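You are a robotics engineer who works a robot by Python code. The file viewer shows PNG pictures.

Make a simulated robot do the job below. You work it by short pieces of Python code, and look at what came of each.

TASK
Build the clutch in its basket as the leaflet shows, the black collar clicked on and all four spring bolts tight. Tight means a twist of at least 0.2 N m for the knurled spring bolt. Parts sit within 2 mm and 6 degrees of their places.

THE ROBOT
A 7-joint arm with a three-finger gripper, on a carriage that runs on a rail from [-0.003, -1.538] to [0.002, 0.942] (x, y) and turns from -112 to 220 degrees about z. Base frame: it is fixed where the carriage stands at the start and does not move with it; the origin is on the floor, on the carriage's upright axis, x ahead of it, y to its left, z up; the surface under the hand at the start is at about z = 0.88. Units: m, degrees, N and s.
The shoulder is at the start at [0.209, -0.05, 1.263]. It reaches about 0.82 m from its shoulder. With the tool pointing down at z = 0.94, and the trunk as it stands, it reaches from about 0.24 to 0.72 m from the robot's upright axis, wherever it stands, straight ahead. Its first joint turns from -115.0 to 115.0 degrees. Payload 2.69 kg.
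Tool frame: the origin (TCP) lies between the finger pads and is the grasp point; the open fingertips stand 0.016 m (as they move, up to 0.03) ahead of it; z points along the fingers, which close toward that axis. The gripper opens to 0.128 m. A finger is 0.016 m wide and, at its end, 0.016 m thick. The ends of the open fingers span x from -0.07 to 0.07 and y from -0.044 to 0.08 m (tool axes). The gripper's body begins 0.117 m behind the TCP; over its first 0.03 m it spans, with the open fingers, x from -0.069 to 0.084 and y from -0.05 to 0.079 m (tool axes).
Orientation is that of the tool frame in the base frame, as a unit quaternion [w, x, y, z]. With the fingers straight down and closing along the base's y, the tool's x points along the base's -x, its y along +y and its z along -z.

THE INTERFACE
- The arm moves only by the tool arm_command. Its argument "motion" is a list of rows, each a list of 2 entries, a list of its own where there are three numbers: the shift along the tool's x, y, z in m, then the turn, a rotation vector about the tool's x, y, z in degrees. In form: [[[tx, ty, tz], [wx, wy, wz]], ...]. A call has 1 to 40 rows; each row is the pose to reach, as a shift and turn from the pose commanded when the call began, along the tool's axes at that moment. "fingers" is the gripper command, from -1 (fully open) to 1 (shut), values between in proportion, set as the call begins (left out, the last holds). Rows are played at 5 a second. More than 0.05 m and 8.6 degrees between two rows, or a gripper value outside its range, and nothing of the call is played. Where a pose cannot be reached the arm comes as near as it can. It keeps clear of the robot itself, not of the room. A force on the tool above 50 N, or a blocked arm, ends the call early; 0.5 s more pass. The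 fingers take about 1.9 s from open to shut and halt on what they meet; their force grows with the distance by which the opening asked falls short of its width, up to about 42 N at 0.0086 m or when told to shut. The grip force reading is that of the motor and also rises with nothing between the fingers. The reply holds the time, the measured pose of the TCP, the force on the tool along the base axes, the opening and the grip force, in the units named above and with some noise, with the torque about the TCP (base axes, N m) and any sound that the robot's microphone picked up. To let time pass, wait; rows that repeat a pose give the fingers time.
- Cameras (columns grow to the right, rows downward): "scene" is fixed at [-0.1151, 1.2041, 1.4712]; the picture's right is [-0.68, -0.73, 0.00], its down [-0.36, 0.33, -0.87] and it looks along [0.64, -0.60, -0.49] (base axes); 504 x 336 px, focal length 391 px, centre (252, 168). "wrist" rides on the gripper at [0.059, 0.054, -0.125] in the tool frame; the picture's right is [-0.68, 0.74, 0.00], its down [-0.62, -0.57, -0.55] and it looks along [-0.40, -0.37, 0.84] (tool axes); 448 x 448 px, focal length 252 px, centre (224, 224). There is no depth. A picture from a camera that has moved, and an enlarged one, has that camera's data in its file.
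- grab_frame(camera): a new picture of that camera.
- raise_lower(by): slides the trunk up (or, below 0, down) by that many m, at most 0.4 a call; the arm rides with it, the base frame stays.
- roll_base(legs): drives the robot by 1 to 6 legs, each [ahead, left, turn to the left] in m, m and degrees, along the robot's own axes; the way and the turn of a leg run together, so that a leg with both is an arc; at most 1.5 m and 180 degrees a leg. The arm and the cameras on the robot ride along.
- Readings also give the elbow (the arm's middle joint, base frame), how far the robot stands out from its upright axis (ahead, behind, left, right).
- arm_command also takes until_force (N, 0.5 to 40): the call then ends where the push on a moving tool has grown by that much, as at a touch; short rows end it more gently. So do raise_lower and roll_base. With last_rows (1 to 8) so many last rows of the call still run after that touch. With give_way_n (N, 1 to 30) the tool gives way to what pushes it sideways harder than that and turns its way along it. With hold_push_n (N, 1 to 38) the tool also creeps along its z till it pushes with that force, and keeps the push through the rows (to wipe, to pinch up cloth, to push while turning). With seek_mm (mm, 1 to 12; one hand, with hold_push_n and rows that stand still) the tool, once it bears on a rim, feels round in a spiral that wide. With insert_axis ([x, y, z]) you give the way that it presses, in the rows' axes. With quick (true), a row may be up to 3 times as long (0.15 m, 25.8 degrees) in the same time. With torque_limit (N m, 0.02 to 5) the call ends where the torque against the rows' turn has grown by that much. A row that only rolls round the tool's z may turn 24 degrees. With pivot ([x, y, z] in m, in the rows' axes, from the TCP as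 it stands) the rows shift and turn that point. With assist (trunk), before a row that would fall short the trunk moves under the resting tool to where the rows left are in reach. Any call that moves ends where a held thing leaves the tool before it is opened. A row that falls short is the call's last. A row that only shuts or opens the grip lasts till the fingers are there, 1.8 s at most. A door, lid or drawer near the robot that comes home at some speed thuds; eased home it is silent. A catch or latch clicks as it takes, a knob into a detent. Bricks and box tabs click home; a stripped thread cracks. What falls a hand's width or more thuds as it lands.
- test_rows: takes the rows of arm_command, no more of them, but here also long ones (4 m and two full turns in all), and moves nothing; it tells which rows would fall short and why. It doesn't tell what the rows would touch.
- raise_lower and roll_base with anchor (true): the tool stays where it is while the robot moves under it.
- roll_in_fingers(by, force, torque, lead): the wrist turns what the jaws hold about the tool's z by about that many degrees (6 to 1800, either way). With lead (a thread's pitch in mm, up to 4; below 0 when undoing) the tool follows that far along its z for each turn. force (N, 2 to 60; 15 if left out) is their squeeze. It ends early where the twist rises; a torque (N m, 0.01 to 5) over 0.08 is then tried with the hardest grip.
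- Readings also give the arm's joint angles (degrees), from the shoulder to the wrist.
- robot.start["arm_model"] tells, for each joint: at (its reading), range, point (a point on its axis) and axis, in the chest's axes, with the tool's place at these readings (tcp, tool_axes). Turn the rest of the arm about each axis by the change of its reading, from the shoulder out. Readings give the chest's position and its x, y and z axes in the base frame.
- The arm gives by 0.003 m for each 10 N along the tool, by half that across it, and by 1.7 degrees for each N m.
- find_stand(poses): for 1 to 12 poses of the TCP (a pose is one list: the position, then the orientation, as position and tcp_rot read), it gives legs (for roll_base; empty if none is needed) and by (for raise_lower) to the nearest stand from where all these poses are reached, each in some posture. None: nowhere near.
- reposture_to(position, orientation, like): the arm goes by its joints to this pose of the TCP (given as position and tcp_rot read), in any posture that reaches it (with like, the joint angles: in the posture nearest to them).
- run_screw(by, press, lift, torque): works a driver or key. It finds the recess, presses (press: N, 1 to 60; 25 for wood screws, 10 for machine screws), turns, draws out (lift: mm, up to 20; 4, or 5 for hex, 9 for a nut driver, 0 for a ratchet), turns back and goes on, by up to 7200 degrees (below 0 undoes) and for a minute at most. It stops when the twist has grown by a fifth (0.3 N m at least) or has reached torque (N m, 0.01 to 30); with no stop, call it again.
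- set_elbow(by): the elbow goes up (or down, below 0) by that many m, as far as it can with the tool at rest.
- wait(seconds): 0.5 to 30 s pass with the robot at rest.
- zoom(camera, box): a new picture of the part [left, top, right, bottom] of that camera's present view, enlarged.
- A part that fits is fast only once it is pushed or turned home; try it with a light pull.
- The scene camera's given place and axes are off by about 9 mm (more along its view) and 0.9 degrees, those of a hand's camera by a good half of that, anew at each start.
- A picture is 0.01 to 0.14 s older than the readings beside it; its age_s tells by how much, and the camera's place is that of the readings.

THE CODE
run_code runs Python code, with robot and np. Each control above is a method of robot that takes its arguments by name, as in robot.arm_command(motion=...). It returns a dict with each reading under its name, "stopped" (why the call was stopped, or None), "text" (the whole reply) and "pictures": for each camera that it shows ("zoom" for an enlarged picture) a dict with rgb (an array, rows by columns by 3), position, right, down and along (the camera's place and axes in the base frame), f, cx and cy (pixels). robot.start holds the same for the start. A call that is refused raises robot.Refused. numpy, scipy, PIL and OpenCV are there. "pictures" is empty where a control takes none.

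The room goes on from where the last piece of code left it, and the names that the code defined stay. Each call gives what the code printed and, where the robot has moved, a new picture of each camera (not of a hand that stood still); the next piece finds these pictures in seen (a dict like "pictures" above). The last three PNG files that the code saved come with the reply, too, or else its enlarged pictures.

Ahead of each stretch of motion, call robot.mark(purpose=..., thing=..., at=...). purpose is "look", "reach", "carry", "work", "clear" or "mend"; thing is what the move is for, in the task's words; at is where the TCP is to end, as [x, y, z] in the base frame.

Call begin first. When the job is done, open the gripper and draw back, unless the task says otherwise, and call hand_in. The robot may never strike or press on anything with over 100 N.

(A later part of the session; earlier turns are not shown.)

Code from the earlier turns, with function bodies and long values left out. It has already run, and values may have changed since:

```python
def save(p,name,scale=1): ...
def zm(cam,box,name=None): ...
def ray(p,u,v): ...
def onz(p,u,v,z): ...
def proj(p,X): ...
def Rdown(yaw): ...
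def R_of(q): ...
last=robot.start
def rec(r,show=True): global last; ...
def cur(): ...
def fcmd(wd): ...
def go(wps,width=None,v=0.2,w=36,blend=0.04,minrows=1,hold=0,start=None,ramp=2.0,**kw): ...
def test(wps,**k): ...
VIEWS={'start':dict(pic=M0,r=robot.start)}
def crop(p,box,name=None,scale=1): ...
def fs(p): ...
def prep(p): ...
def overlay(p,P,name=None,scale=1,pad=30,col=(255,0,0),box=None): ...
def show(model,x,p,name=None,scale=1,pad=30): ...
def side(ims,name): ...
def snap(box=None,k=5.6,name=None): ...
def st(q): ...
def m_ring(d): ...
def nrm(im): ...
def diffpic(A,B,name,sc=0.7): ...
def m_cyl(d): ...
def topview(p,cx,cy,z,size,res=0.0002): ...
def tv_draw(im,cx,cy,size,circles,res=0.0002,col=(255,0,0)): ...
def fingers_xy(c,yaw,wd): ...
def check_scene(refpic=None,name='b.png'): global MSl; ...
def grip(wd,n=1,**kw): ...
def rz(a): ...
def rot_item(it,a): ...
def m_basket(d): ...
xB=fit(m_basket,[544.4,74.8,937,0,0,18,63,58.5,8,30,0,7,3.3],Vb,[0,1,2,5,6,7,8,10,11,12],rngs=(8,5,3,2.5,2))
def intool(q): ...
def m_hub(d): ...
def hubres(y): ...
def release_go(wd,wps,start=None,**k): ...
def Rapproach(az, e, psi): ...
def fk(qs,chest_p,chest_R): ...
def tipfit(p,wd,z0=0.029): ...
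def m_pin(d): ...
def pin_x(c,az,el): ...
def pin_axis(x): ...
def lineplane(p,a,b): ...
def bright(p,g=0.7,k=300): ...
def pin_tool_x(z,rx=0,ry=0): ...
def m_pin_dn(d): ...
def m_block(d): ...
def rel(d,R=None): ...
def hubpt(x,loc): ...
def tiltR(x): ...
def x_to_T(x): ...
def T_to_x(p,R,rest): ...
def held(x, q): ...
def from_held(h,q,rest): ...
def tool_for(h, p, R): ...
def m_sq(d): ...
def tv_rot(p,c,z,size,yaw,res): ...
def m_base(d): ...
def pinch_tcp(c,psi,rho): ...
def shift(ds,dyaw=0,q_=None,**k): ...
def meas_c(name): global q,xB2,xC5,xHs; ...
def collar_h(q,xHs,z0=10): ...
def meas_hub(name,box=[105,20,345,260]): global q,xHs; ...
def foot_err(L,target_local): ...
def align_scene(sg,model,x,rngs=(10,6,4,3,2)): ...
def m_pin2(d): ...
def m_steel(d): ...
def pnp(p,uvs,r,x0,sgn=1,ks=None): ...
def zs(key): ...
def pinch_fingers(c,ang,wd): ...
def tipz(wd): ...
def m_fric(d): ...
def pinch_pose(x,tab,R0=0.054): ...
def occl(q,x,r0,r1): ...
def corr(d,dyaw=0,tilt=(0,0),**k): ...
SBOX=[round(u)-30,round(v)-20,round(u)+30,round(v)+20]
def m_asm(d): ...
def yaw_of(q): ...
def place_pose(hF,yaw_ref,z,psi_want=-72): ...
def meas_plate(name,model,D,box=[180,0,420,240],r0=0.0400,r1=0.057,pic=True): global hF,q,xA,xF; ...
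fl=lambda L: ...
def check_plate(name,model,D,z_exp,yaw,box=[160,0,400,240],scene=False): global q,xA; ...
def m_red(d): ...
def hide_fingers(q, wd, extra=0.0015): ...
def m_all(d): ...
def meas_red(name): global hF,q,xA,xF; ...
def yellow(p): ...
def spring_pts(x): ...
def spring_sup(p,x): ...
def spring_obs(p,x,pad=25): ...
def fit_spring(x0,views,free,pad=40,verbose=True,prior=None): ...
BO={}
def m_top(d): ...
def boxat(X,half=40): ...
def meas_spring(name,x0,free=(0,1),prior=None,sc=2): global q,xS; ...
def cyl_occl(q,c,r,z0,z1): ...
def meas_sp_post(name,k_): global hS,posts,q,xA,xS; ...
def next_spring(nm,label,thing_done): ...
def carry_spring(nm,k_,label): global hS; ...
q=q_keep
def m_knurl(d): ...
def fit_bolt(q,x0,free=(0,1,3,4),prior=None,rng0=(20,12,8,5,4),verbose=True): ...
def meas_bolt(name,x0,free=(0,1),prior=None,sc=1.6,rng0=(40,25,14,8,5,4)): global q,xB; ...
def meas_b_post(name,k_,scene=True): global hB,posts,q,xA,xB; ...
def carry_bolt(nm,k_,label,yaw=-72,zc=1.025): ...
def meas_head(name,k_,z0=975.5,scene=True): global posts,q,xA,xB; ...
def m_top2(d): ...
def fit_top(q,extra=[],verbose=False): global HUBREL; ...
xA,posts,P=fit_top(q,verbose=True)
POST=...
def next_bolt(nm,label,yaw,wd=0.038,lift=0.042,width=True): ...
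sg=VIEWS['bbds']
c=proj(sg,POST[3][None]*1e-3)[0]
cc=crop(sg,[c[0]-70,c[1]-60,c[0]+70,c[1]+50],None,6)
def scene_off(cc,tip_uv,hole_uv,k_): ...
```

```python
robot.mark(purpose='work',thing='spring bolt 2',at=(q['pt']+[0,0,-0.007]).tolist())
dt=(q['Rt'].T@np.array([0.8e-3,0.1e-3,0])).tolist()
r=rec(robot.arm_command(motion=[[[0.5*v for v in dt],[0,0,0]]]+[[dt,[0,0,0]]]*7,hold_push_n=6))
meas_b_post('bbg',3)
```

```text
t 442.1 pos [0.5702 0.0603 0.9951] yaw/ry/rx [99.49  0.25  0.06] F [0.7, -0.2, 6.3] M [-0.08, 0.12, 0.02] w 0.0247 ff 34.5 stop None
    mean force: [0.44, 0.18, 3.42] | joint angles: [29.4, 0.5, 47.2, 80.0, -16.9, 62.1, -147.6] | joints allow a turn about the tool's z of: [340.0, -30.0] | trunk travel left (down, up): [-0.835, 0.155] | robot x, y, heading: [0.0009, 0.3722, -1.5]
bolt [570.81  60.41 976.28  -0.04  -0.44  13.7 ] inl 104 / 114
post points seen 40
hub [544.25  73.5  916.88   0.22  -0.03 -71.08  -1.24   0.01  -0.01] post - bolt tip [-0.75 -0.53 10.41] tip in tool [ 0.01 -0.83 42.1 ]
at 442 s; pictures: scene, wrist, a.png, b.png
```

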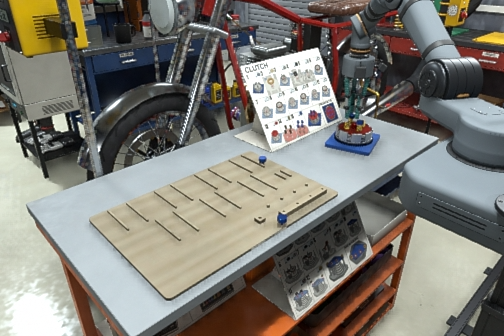

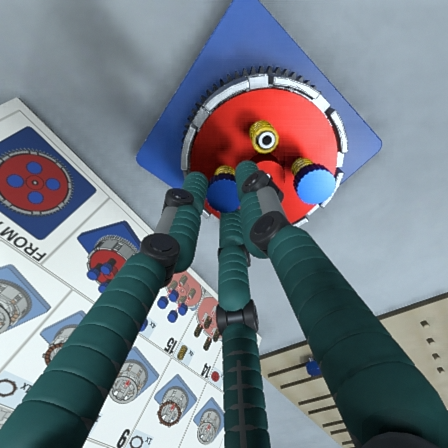

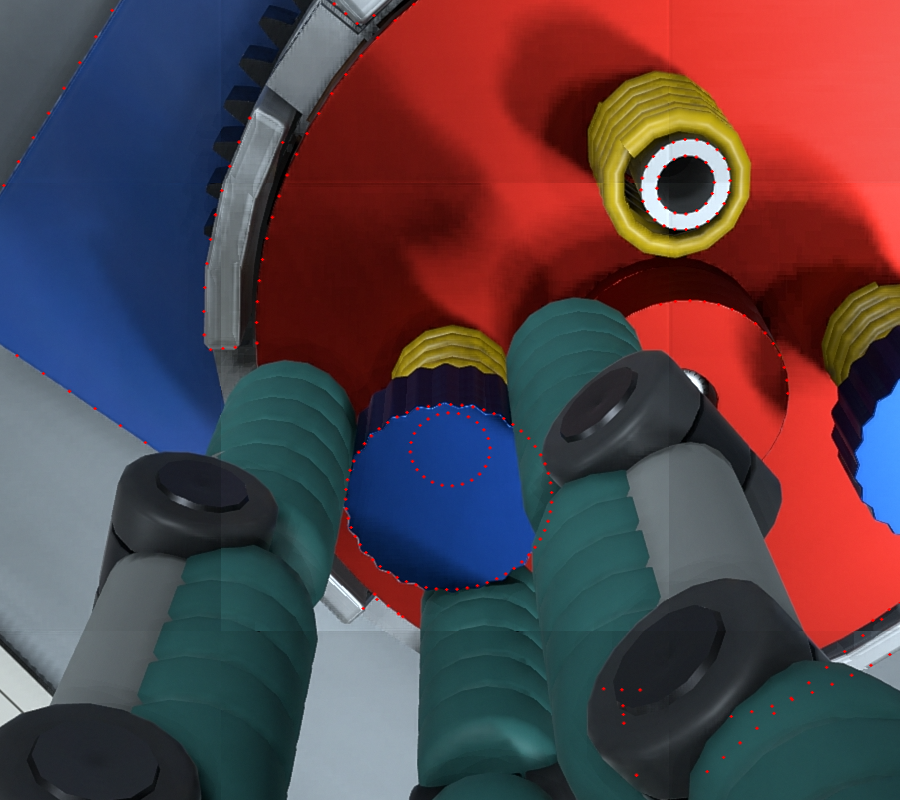

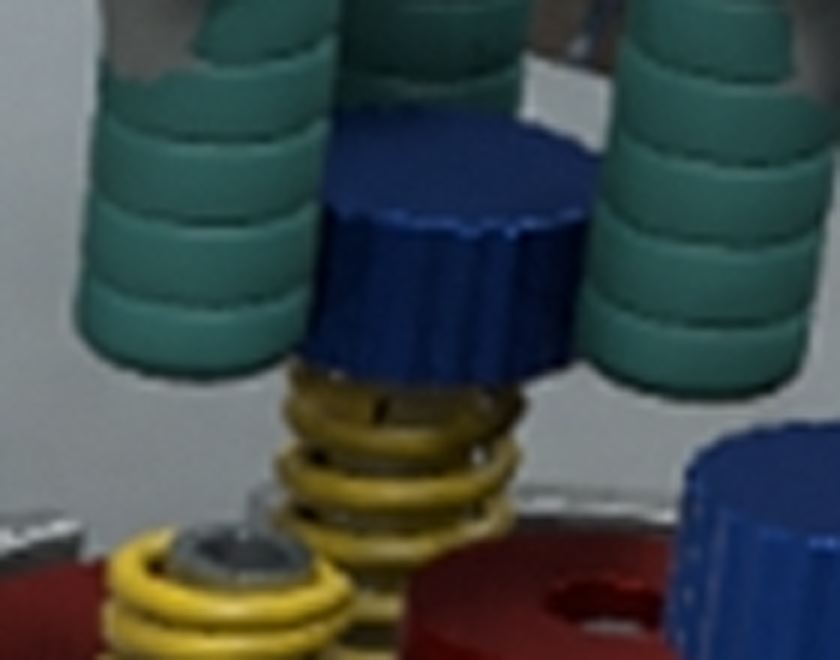

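```python
def roll_rows(a,step=23.5,ramp=(0.45,0.8)):
    n=max(1,int(np.ceil(abs(a)/step+1.0))); wt=np.ones(n)
    for i,f_ in enumerate(ramp):
        if i<n-1-i: wt[i]=f_; wt[n-1-i]=f_
    while abs(a)/wt.sum()>step: wt=np.insert(wt,len(wt)//2,1.0)
    return [[[0,0,0],[0,0,float(s)]] for s in np.cumsum(wt)/wt.sum()*a]
rows=roll_rows(325); print(len(rows),robot.test_rows(motion=rows)['text'])
r=rec(robot.arm_command(motion=rows,hold_push_n=4,torque_limit=0.15))
def scene_head(k_,name='b.png'):
    sg=fs(zm('scene',SBOX)); c=proj(sg,POST[k_][None]*1e-3)[0]; return crop(sg,[c[0]-90,c[1]-60,c[0]+90,c[1]+60],name,5)
scene_head(3)
```

```text
16 every row is in reach
t 445.9 pos [0.5699 0.0596 0.9943] yaw/ry/rx [134.97   0.04  -0.11] F [-0.3, 0.2, 0.9] M [-0.1, -0.03, 0.02] w 0.0247 ff 34.4 stop None
    joint angles: [-7.6, 48.7, 56.1, 61.0, -20.8, 74.0, 161.8] | joints allow a turn about the tool's z of: [10.0, -350.0] | trunk travel left (down, up): [-0.835, 0.155] | robot x, y, heading: [0.0009, 0.3722, -1.5]
at 446 s; pictures: scene, wrist, b.png
```

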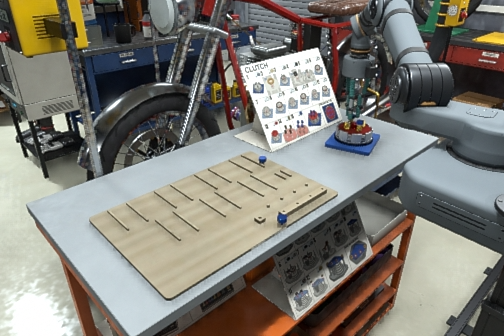

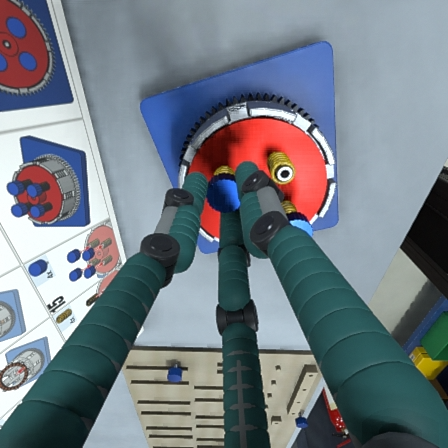

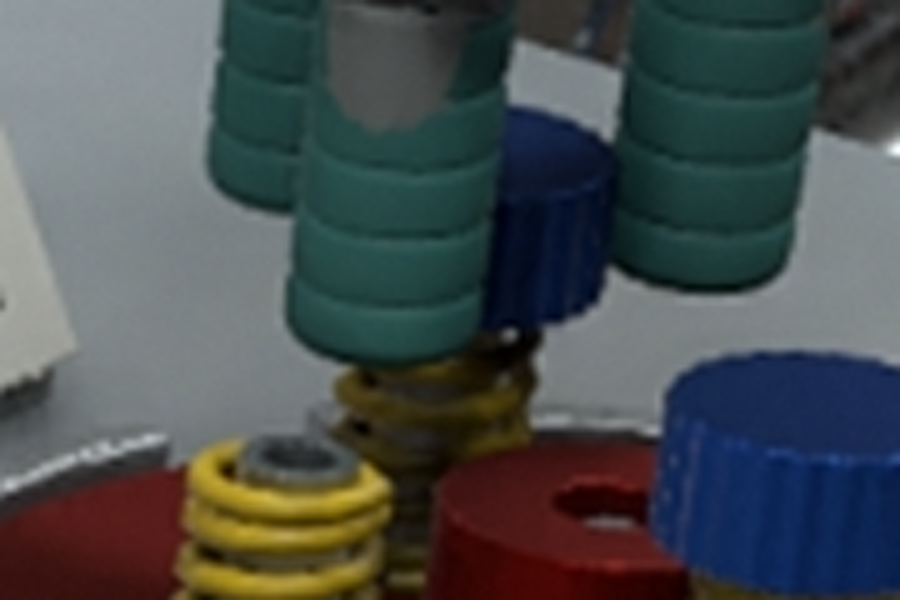

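```python
Z=[[0,0,0],[0,0,0]]
r=rec(robot.arm_command(motion=[Z]+roll_rows(-325),fingers=fcmd(0.031)))
meas_head('bbh',3,z0=977,scene=False)
r=rec(robot.arm_command(motion=[Z]+roll_rows(325),fingers=fcmd(0.0205),hold_push_n=3,torque_limit=0.12))
scene_head(3)
```

```text
t 450.2 pos [0.57  0.06  0.993] yaw/ry/rx [99.98  0.01  0.16] F [-0.7, -0.2, 0.3] M [0.0, 0.03, -0.04] w 0.0304 ff 0.1 stop None
    joint angles: [32.6, -3.8, 47.4, 80.0, -16.6, 61.7, -147.0] | joints allow a turn about the tool's z of: [340.0, -30.0] | trunk travel left (down, up): [-0.835, 0.155] | robot x, y, heading: [0.0009, 0.3722, -1.5]
post points seen 43
bolt [570.33  59.39 976.8   -0.09  -0.67   4.02] inl 149 / 186
hub [544.58  73.25 916.36   0.11  -0.05 -70.84  -2.52   0.03  -0.02] head top - post top [ 0.03  0.17 13.21] head top - TCP [ -0.51  -0.2  -16.07]
t 454.9 pos [0.5706 0.0593 0.9912] yaw/ry/rx [134.61   0.19  -0.17] F [0.5, -0.4, 2.7] M [0.04, 0.02, 0.04] w 0.0248 ff 13.9 stop None
    joint angles: [-5.3, 46.0, 55.3, 63.4, -20.1, 72.2, 163.1] | joints allow a turn about the tool's z of: [10.0, -350.0] | trunk travel left (down, up): [-0.835, 0.155] | robot x, y, heading: [0.0009, 0.3722, -1.5]
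at 455 s; pictures: scene, wrist, a.png, b.png
```

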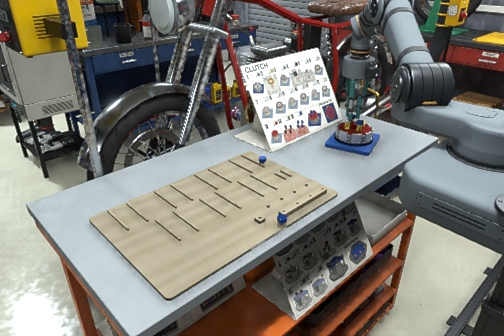

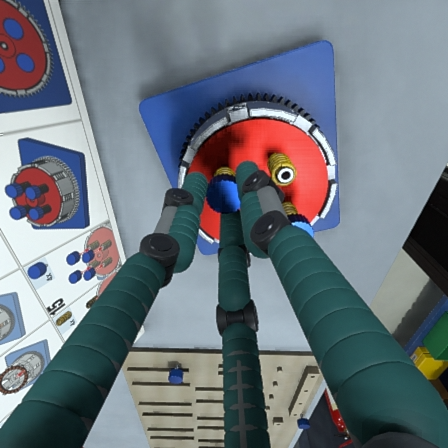

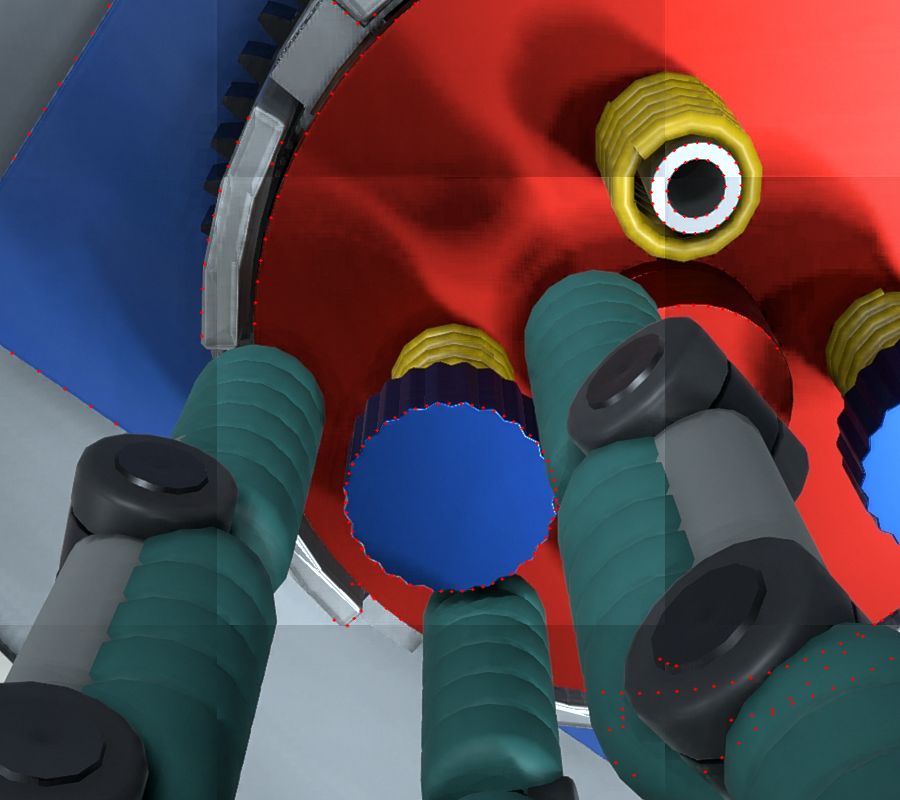

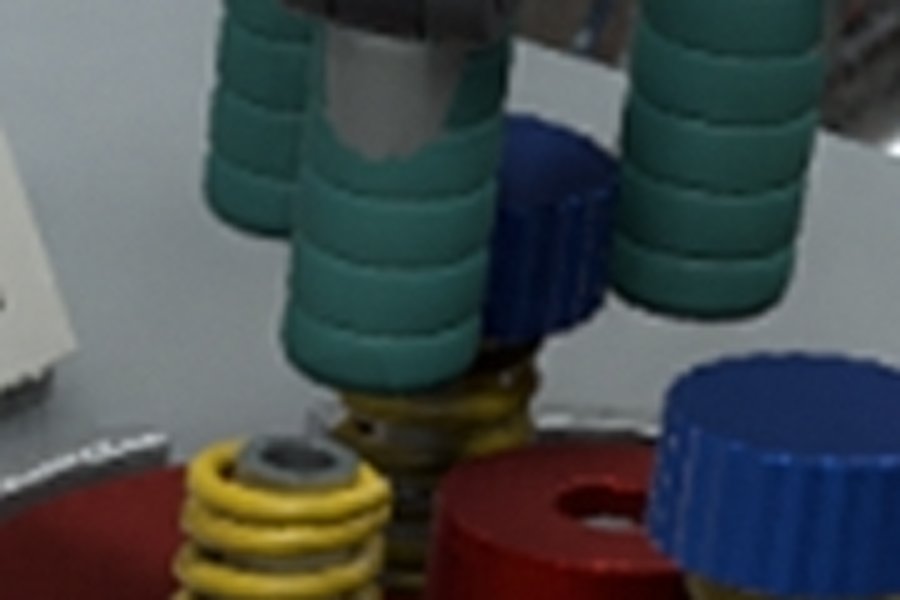

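```python
def back_rows(a,up=0.0,down=0.0):
    rows=[Z]
    if up: rows+=[[[0,0,-up],[0,0,0]]]
    rows+=[[[0,0,-up],r_[1]] for r_ in roll_rows(-a)]
    if down: rows+=[[[0,0,-up+down],[0,0,-a]]]
    return rows
r=rec(robot.arm_command(motion=back_rows(325,up=0.003),fingers=fcmd(0.031)))
meas_head('bbi',3,z0=976,scene=False)
ang=list(np.cumsum([10,19,23,23,23,19,14]+[8]*24))
r=rec(robot.arm_command(motion=[Z]+[[[0,0,0],[0,0,float(a)]] for a in ang],fingers=fcmd(0.0205),hold_push_n=3,torque_limit=0.12))
scene_head(3)
```

```text
t 459.2 pos [0.5705 0.0581 0.9937] yaw/ry/rx [100.3    0.07  -0.09] F [0.0, 0.0, -0.5] M [-0.03, 0.02, 0.05] w 0.0305 ff 0.1 stop None
    joint angles: [34.7, -6.5, 47.4, 79.7, -16.8, 62.1, -146.6] | joints allow a turn about the tool's z of: [340.0, -30.0] | trunk travel left (down, up): [-0.835, 0.155] | robot x, y, heading: [0.0009, 0.3722, -1.5]
post points seen 43
bolt [570.53  59.23 975.49  -0.09  -0.3    8.88] inl 142 / 186
hub [544.76  73.22 915.98   0.09  -0.01 -70.88  -2.84  -0.01   0.  ] head top - post top [ 0.1   0.14 12.29] head top - TCP [ -0.52   0.39 -18.47]
t 467.9 pos [0.5703 0.0592 0.9939] yaw/ry/rx [149.04  -0.03   0.11] F [1.1, 0.9, 0.6] M [0.01, 0.01, -0.04] w 0.0248 ff 16.8 stop stopped in row 31: the torque grew by the amount asked; the commanded pose is now the measured one
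    joint angles: [-2.4, 42.6, 53.7, 66.4, -19.3, 70.4, 149.9] | joints allow a turn about the tool's z of: [30.0, -340.0] | trunk travel left (down, up): [-0.835, 0.155] | robot x, y, heading: [0.0009, 0.3722, -1.5] | stopped in row 31: the torque grew by the amount asked; the commanded pose is now the measured one
at 468 s; pictures: scene, wrist, a.png, b.png
```

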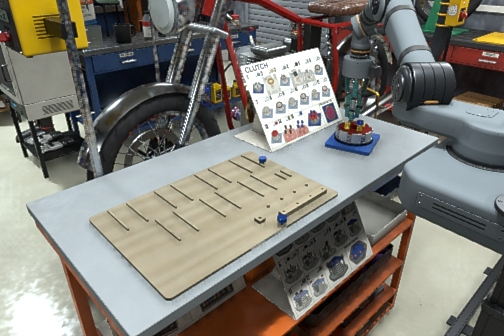

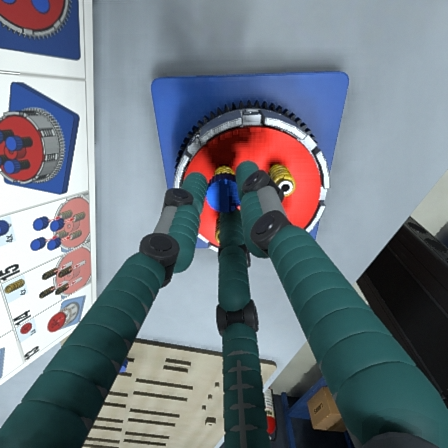

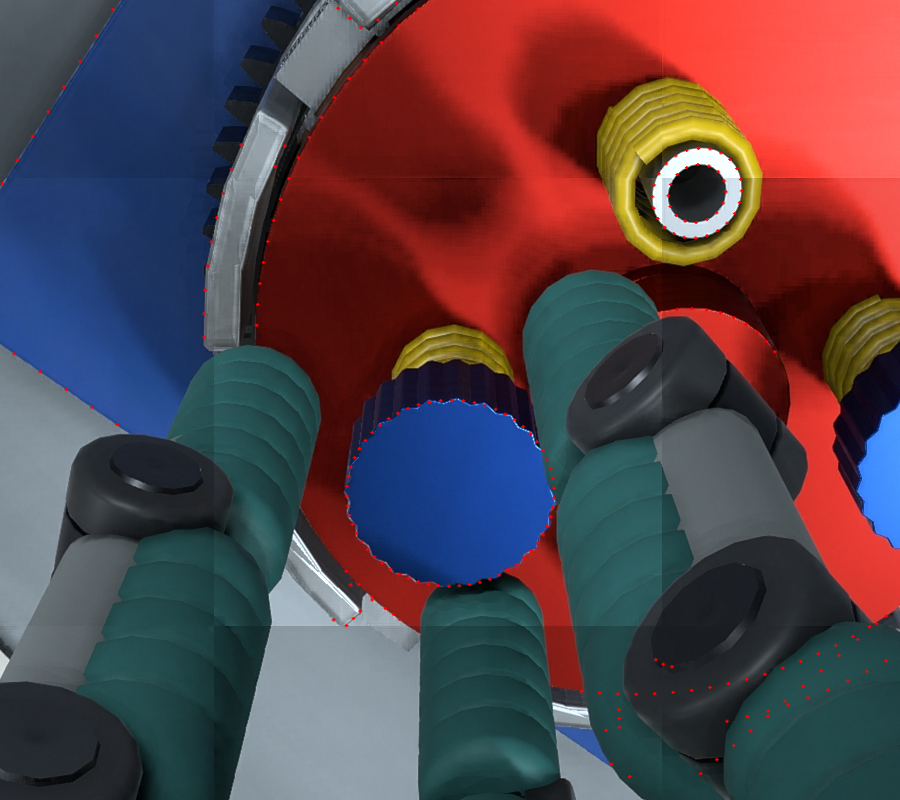

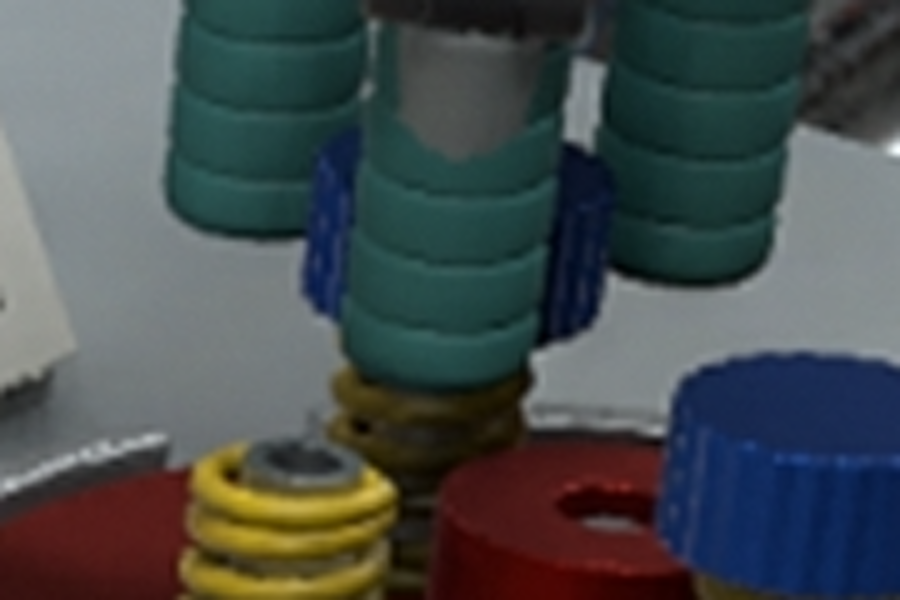

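```python
y0=(cur()[1]*Rdown(0).inv()).as_euler('zyx',degrees=True)[0]
r=rec(robot.arm_command(motion=[Z]+[[[0,0,0],[0,0,1.2*(i+1)]] for i in range(22)],fingers=fcmd(0.014),torque_limit=0.3))
print(r['text'])
```

```text
t 473.9 pos [0.5693 0.0587 0.9931] yaw/ry/rx [123.03   0.05   0.16] F [-2.6, 1.0, -0.5] M [-0.02, -0.02, 0.09] w 0.0248 ff 39.4 stop None
    joint angles: [-10.0, 51.9, 58.0, 57.6, -21.3, 76.0, 172.3] | joints allow a turn about the tool's z of: [0.0, -360.0] | trunk travel left (down, up): [-0.835, 0.155] | robot x, y, heading: [0.0009, 0.3722, -1.5]
time: 473.9
position: [0.5693, 0.0587, 0.9931]
tcp_rot: [-0.001, 0.879, -0.477, -0.001]
contact_force: [-2.6, 1.0, -0.5]
moment: [-0.02, -0.02, 0.09]
width: 0.0248
finger_force: 39.4
joint angles: [-10.0, 51.9, 58.0, 57.6, -21.3, 76.0, 172.3]
elbow: [0.4083, 0.2156, 1.3401]
joints allow a turn about the tool's z of: [0.0, -360.0]
trunk travel left (down, up): [-0.835, 0.155]
robot x, y, heading: [0.0009, 0.3722, -1.5]
stands out: [0.647, 0.219, 0.782, 2.123]
chest position: [0.0012, 0.3725, 1.2205]
chest axes: [[0.9997, -0.0259, -0.0002], [0.0259, 0.9997, 0.0], [0.0002, 0.0, 1.0]]
at 474 s; pictures: scene, wrist
```

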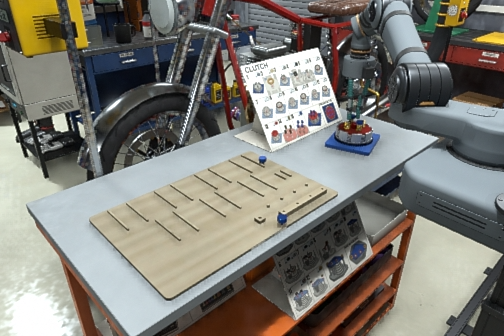

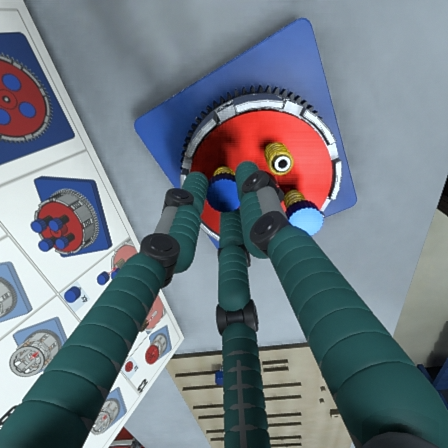

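```python
meas_head('bbj',3,z0=975)
```

```text
post points seen 50
bolt [570.4   58.41 974.33   0.13  -0.12   1.96] inl 90 / 116
hub [544.81  72.83 915.9    0.2    0.08 -70.88  -3.53   0.08  -0.1 ] head top - post top [ 0.09  0.23 11.28] head top - TCP [  0.39  -0.16 -18.37]
at 474 s; pictures: a.png, b.png
```

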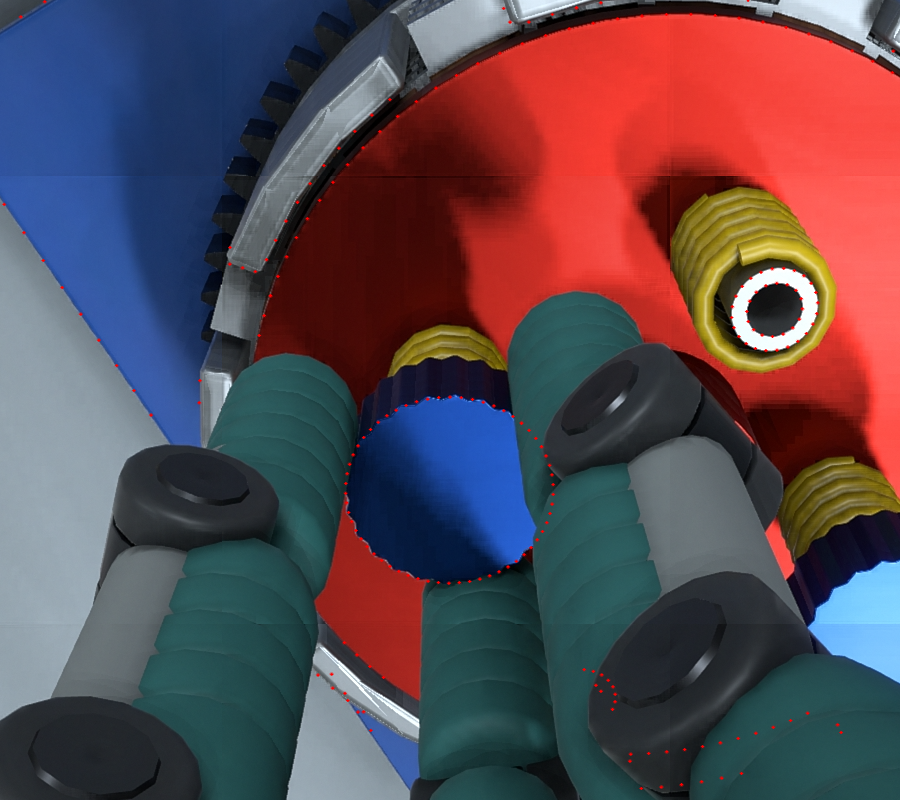

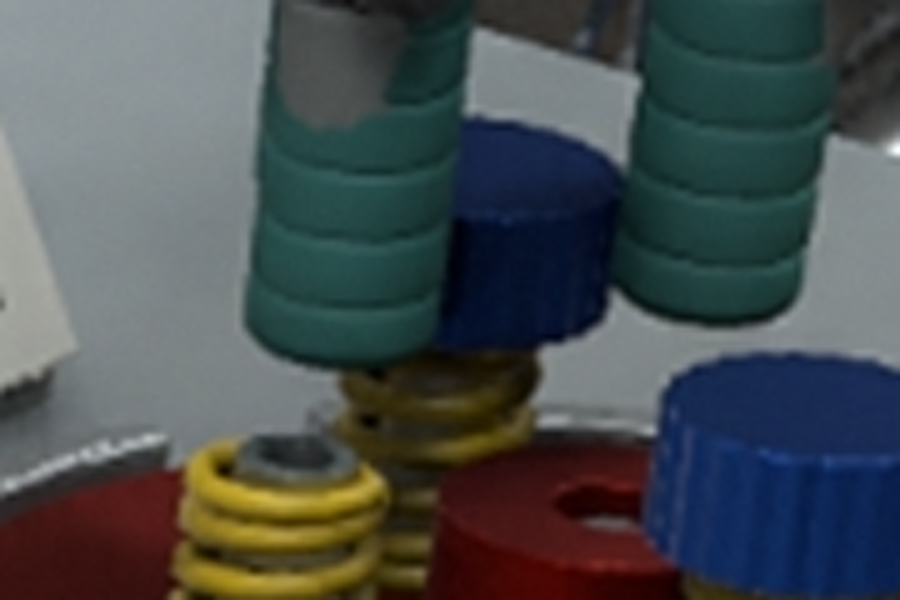

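```python
t3=q['Rt'].T@(np.array([np.cos(np.radians(60)),np.sin(np.radians(60)),0])*1.3e-3)
rows=[Z,[t3.tolist(),[0,0,0]]]+[[t3.tolist(),r_[1]] for r_ in roll_rows(-130)]
r=rec(robot.arm_command(motion=rows,fingers=fcmd(0.031)))
meas_head('bbk',3,z0=975,scene=False)
r=rec(robot.arm_command(motion=[Z]+[[[0,0,0],[0,0,3.0*(i+1)]] for i in range(38)],fingers=fcmd(0.014),torque_limit=0.3))
meas_head('bbl',3,z0=975)
```

```text
t 477.3 pos [0.5696 0.0606 0.9937] yaw/ry/rx [-107.09    0.18   -0.14] F [0.5, 0.3, -0.1] M [-0.01, -0.01, 0.02] w 0.0303 ff 0.1 stop None
    joint angles: [3.8, 34.5, 51.5, 71.7, -18.4, 66.6, 49.2] | joints allow a turn about the tool's z of: [130.0, -230.0] | trunk travel left (down, up): [-0.835, 0.155] | robot x, y, heading: [0.0009, 0.3722, -1.5]
post points seen 68
bolt [570.    60.12 974.69   0.38   0.28   2.04] inl 168 / 190
hub [544.37  74.94 916.4   -0.02   0.41 -71.46  -2.71   0.22  -0.26] head top - post top [-0.09 -0.27 11.23] head top - TCP [ -0.22  -0.49 -18.85]
t 486.7 pos [0.5701 0.0598 0.9933] yaw/ry/rx [142.3    0.22  -0.29] F [-1.3, 0.1, -0.1] M [0.06, -0.03, 0.01] w 0.0246 ff 41.1 stop stopped in row 39: the torque grew by the amount asked; the commanded pose is now the measured one
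    joint angles: [-8.4, 49.7, 56.7, 59.9, -21.1, 74.6, 154.3] | joints allow a turn about the tool's z of: [20.0, -340.0] | trunk travel left (down, up): [-0.835, 0.155] | robot x, y, heading: [0.0009, 0.3722, -1.5] | stopped in row 39: the torque grew by the amount asked; the commanded pose is now the measured one
post points seen 16
bolt [570.86  59.72 973.89  -0.33  -0.32  15.47] inl 95 / 118
hub [544.68  73.46 916.05   0.24   0.23 -70.98  -2.16  -0.05   0.06] head top - post top [ 0.13  0.21 10.76] head top - TCP [  0.21  -0.07 -18.8 ]
at 487 s; pictures: scene, wrist, a.png, b.png
```

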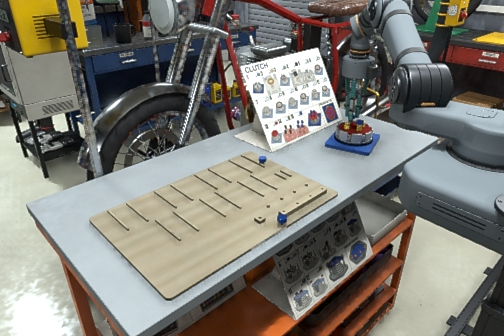

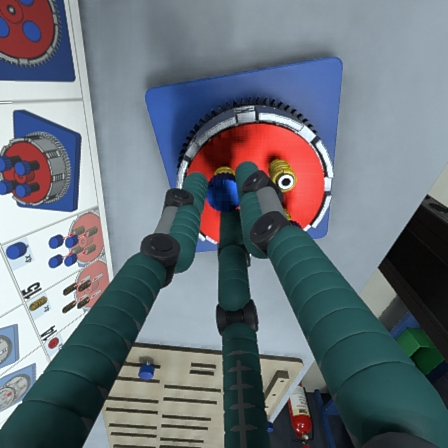

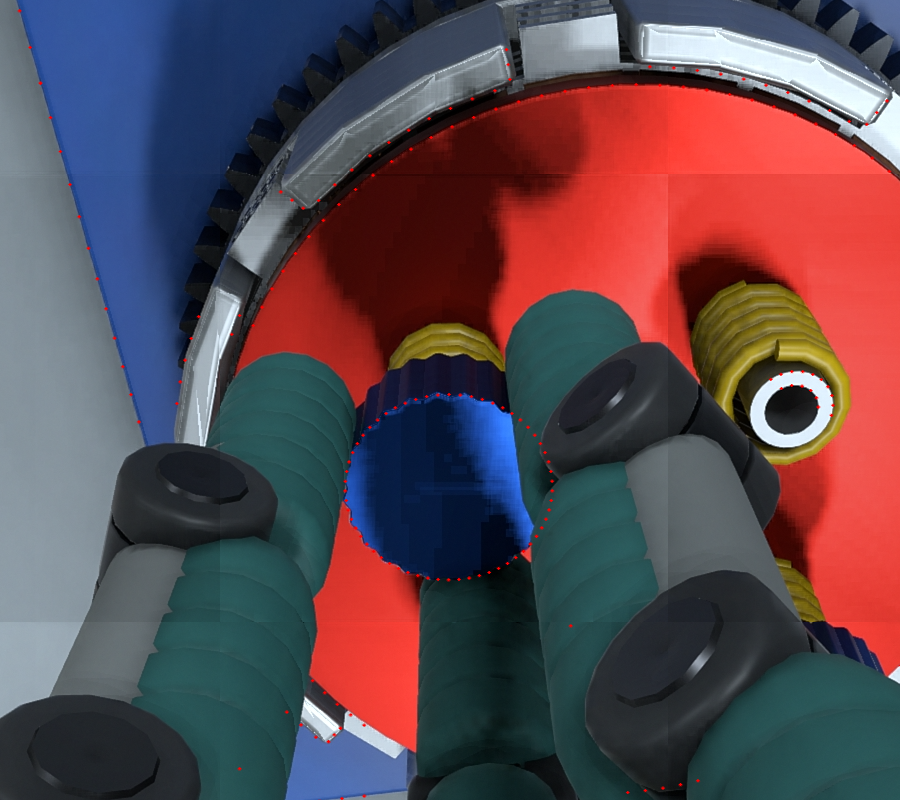

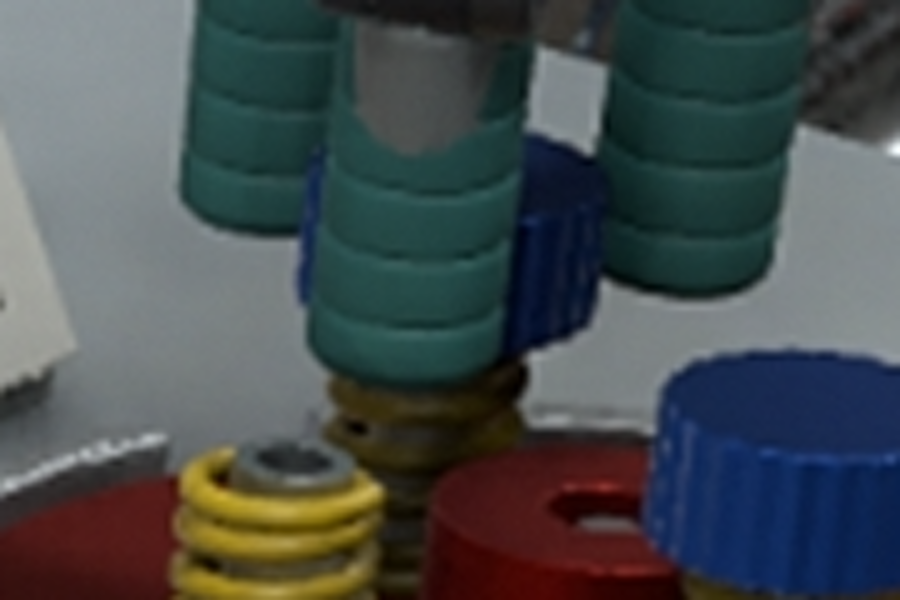

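```python
r=rec(robot.arm_command(motion=[[[0,0,0],[0,0,0.5*(i+1)]] for i in range(6)]+[[[0,0,0],[0,0,3.0]]]*2,torque_limit=0.45))
meas_head('bbm',3,z0=974.5,scene=False)
```

```text
t 489.8 pos [0.5705 0.0604 0.9931] yaw/ry/rx [139.87   0.04  -0.11] F [-1.4, -0.3, -3.3] M [-0.03, -0.07, 0.36] w 0.0246 ff 41.6 stop None
    mean force: [-0.81, 0.37, -0.43] | joint angles: [-8.8, 50.2, 56.7, 59.9, -21.1, 74.6, 156.5] | joints allow a turn about the tool's z of: [20.0, -350.0] | trunk travel left (down, up): [-0.835, 0.155] | robot x, y, heading: [0.0009, 0.3722, -1.5]
post points seen 17
bolt [570.68  59.64 973.96   0.04  -0.05  -0.53] inl 90 / 118
hub [545.09  74.12 915.82   0.33   0.06 -71.05  -3.46  -0.    -0.02] head top - post top [ 0.08  0.22 11.01] head top - TCP [  0.33  -0.17 -18.65]
at 490 s; pictures: scene, wrist, a.png
```

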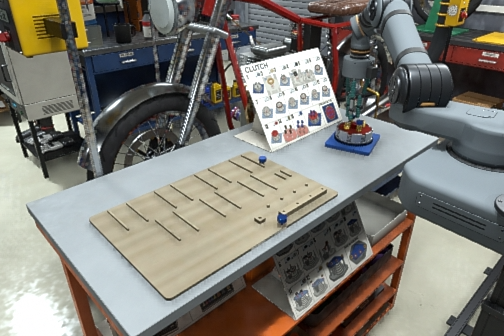

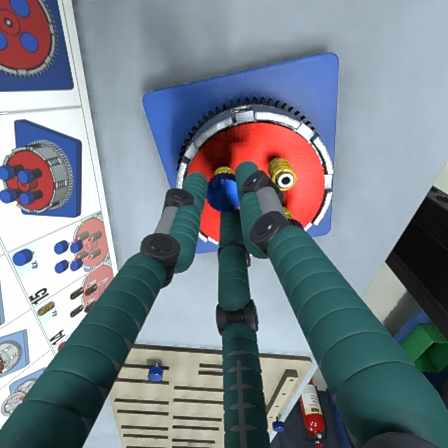

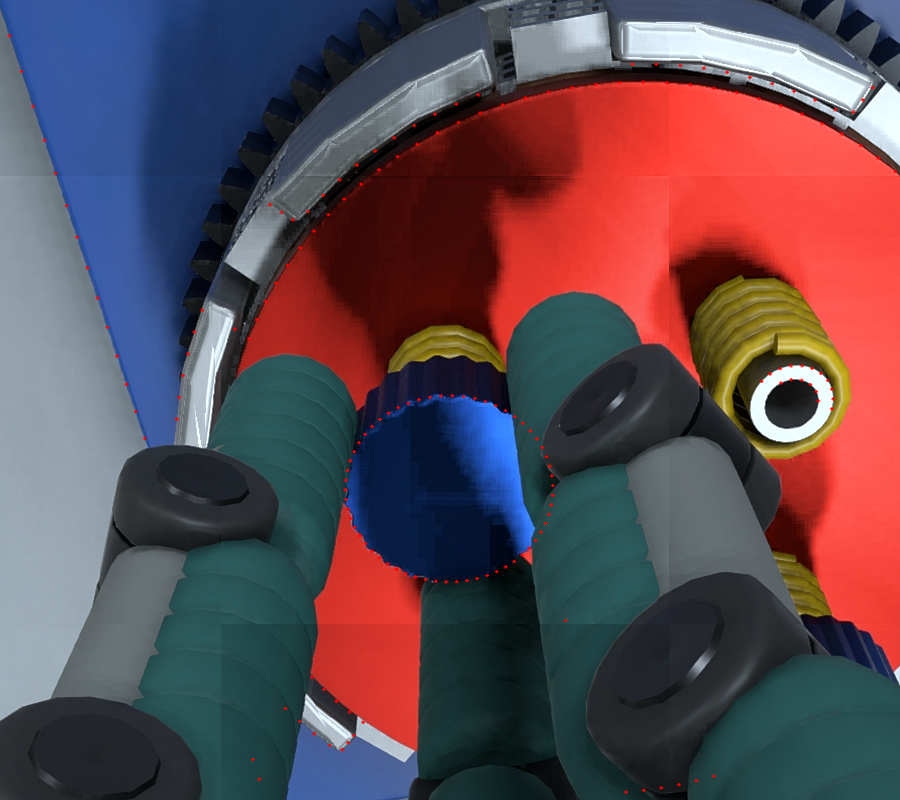

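```python
DONE=[1,3]
POST={k_:np.array([544.4+29.28*np.cos(np.radians(60.6+90*k_)),74.5+29.28*np.sin(np.radians(60.6+90*k_)),963.4]) for k_ in range(4)}
def leave_and_reach(nm,label,done,yaws,wopen=0.031):
    p0,R0=st(q)
    robot.mark(purpose='clear',thing=done,at=(p0+[0,0,0.022]).tolist())
    release_go(wopen,[(p0+[0,0,0.022],R0)],start=(p0,R0),v=0.1,hold=0,ramp=1)
    Ph=np.r_[BO[nm][:2]*1e-3,BO[nm][2]*1e-3+0.0435]; p1,R1=cur()
    robot.mark(purpose='reach',thing=label,at=[*Ph[:2],Ph[2]-0.025])
    d=(Ph-p1)[:2]; d=d/np.linalg.norm(d); e=np.r_[Ph[:2]-0.045*d,1.015]
    wps=[(0.5*(p1+e),Rdown(yaws[0])),(e,Rdown(yaws[1])),(Ph,Rdown(yaws[2]))]
    t=test(wps,w=41)
    if 'every row' not in t: print(t); return
    go(wps,width=0.038,v=0.2,w=41,hold=1,blend=0.04,ramp=3)
    meas_bolt('b'+nm+'a',BO[nm]); print('meas-cmd',((q['pt']-Ph)*1e3).round(1))
    save(fs(zm('scene',SBOX)),'b.png',1.5)
leave_and_reach('c','spring bolt 3','spring bolt 2',(-155,-88,-70))
```

```text
t 491.7 pos [0.57   0.0613 1.0163] yaw/ry/rx [139.4    0.08  -0.21] F [-0.8, -0.9, -0.3] M [-0.03, 0.01, 0.02] w 0.0312 ff 0.0 stop None
    joint angles: [-8.0, 49.1, 54.1, 59.8, -22.3, 78.0, 156.0] | joints allow a turn about the tool's z of: [20.0, -350.0] | trunk travel left (down, up): [-0.835, 0.155] | robot x, y, heading: [0.0009, 0.3722, -1.5]
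t 496.3 pos [0.6413 0.4319 0.9544] yaw/ry/rx [-70.21   0.2   -0.28] F [-0.3, 0.2, 0.0] M [0.01, 0.0, -0.02] w 0.0373 ff 0.1 stop None
    joint angles: [-27.5, 26.9, 51.6, 81.6, -14.8, 54.8, 55.0] | joints allow a turn about the tool's z of: [130.0, -240.0] | trunk travel left (down, up): [-0.835, 0.155] | robot x, y, heading: [0.0009, 0.3722, -1.5]
bolt [638.66 434.27 912.1    0.     0.     0.1 ] inl 161 / 274
bolt top - TCP [ -2.5    2.14 -42.19]
meas-cmd [ 1.6 -1.9 -1.3]
at 496 s; pictures: scene, wrist, a.png, b.png
```

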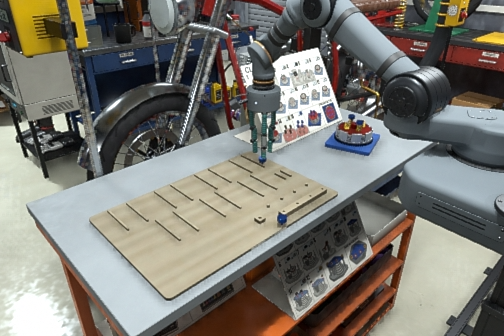

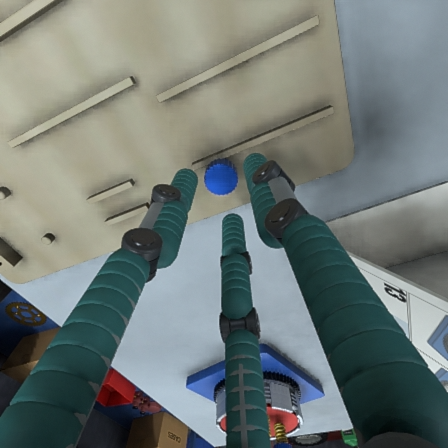

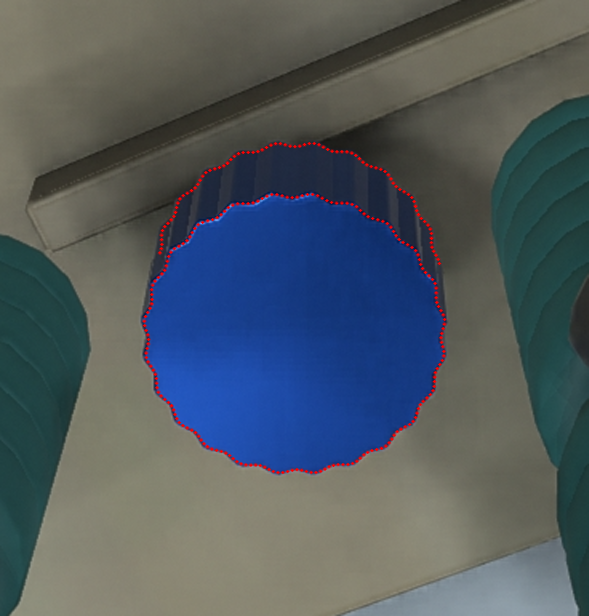

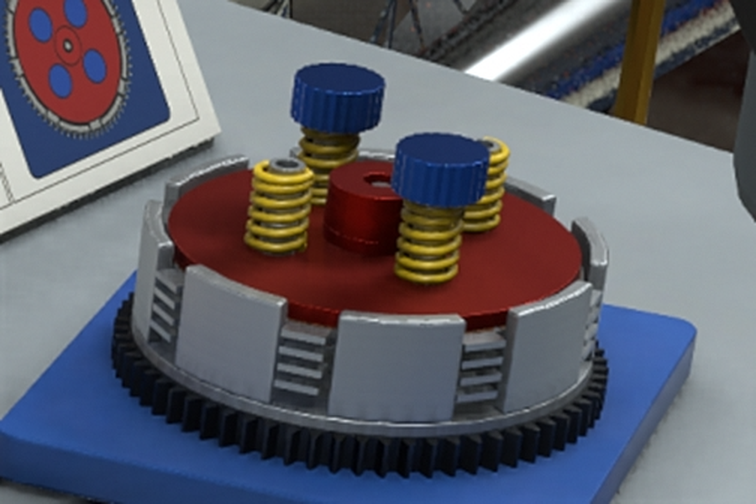

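```python
shift([(-1.9,1.4,-9),(-1.9,1.4,-23.6)],v=0.05,blend=0.01,hold=1)
meas_bolt('bcb',xB,sc=1.0)
```

```text
t 497.4 pos [0.6381 0.434  0.9295] yaw/ry/rx [-70.37   0.2   -0.28] F [0.1, 0.7, 0.2] M [-0.02, -0.01, -0.01] w 0.0373 ff 0.0 stop None
    joint angles: [-28.1, 27.4, 54.6, 82.0, -13.5, 50.8, 56.3] | joints allow a turn about the tool's z of: [130.0, -240.0] | trunk travel left (down, up): [-0.835, 0.155] | robot x, y, heading: [0.0009, 0.3722, -1.5]
bolt [637.95 434.74 912.1    0.     0.    -0.27] inl 213 / 253
bolt top - TCP [ -1.18  -0.12 -16.95]
at 497 s; pictures: scene, wrist, a.png
```

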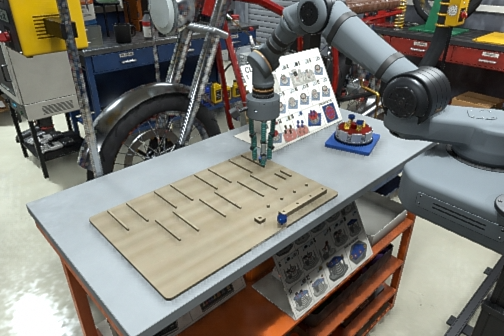

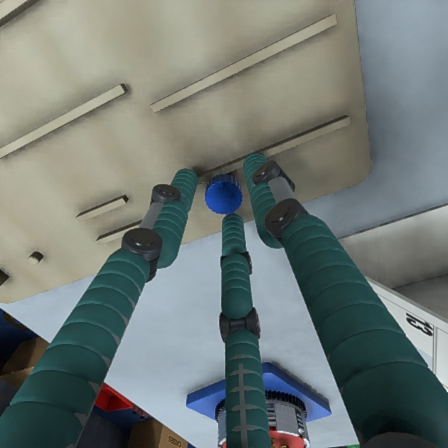

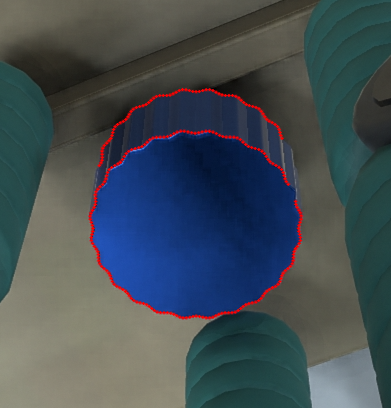

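```python
grip(0.015)
meas_bolt('bcc',np.r_[q['pt'][:2]*1e3,xB[2:]],free=(0,1,3,4),rng0=(12,8,5,4),sc=2.5)
hB=held(xB,q); print('tip in tool',hB[0]*1e3+hB[1]@[0,0,-22.6])
def axis_need(k_):
    z=q['Rt'][:,2]; t=(posts[k_][2]*1e-3-q['pt'][2])/z[2]; A=(q['pt']+t*z)*1e3; print('post - tool axis',(posts[k_]-A)[:2].round(2),'TCP over post',round(t*1e3,1))
def carry_bolt2(nm,k_,label,ymid,yaw,zc=1.028):
    p0,R0=st(q); Rp=Rdown(yaw); tip=np.array([0,0,hB[0][2]+0.0226])
    Pt=POST[k_]*1e-3+[0,0,0.0055]-Rp.apply(tip)
    robot.mark(purpose='carry',thing=label,at=[*Pt[:2],Pt[2]-0.014])
    d=(Pt-p0)[:2]; d=d/np.linalg.norm(d); a=np.r_[p0[:2]+0.04*d,zc]; b=np.r_[Pt[:2],zc]
    wps=[(p0+[0,0,0.03],R0),(a,Rdown(yaw_of(q)+np.sign(yaw-yaw_of(q))*14)),(0.5*(a+b),Rdown(ymid)),(b,Rp),(Pt,Rp)]
    t=test(wps,start=(p0,R0),w=41,ramp=3.5)
    if 'every row' not in t: print(t); return
    go(wps,start=(p0,R0),v=0.2,w=41,blend=0.02,hold=1,ramp=3.5)
    meas_b_post('b'+nm+'d',k_); axis_need(k_); print('meas-cmd',((q['pt']-Pt)*1e3).round(1))
if abs(last['width']-0.0244)<0.001 and np.hypot(*xB[3:5])<4: carry_bolt2('c',2,'spring bolt 3',26,108)
```

```text
t 498.4 pos [0.6384 0.4336 0.9298] yaw/ry/rx [-70.37   0.13  -0.19] F [-0.3, -0.1, 0.1] M [0.0, 0.02, 0.0] w 0.0241 ff 34.1 stop None
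    mean force: [-0.01, -0.05, 0.41] | joint angles: [-28.1, 27.4, 54.6, 81.9, -13.6, 50.8, 56.3] | joints allow a turn about the tool's z of: [130.0, -240.0] | trunk travel left (down, up): [-0.835, 0.155] | robot x, y, heading: [0.0009, 0.3722, -1.5]
bolt [638.97 434.38 912.1    0.6    0.51  -3.3 ] inl 100 / 110
bolt top - TCP [ -0.44  -0.08 -17.24]
tip in tool [ 0.4443 -0.3811 39.842 ]
t 504.3 pos [0.5303 0.0485 1.0098] yaw/ry/rx [107.98  -0.36   0.3 ] F [0.2, 0.3, 0.2] M [-0.01, 0.0, 0.02] w 0.0241 ff 33.5 stop None
    joint angles: [28.1, 7.0, 40.4, 90.2, -14.9, 57.6, -160.0] | joints allow a turn about the tool's z of: [350.0, -10.0] | trunk travel left (down, up): [-0.835, 0.155] | robot x, y, heading: [0.0009, 0.3722, -1.5]
bolt [531.01  48.76 991.96  -0.52  -0.    -4.75] inl 94 / 113
post points seen 0
hub [545.05  74.02 916.98   0.44  -0.07 -71.14  -3.46  -0.    -0.  ] post - bolt tip [-0.48 -0.36 -5.35] tip in tool [ 0.37 -0.2  39.84]
post - tool axis [-0.21 -0.68] TCP over post 45.2
meas-cmd [ 0.5 -0.3  0.5]
at 504 s; pictures: scene, wrist, a.png, b.png
```

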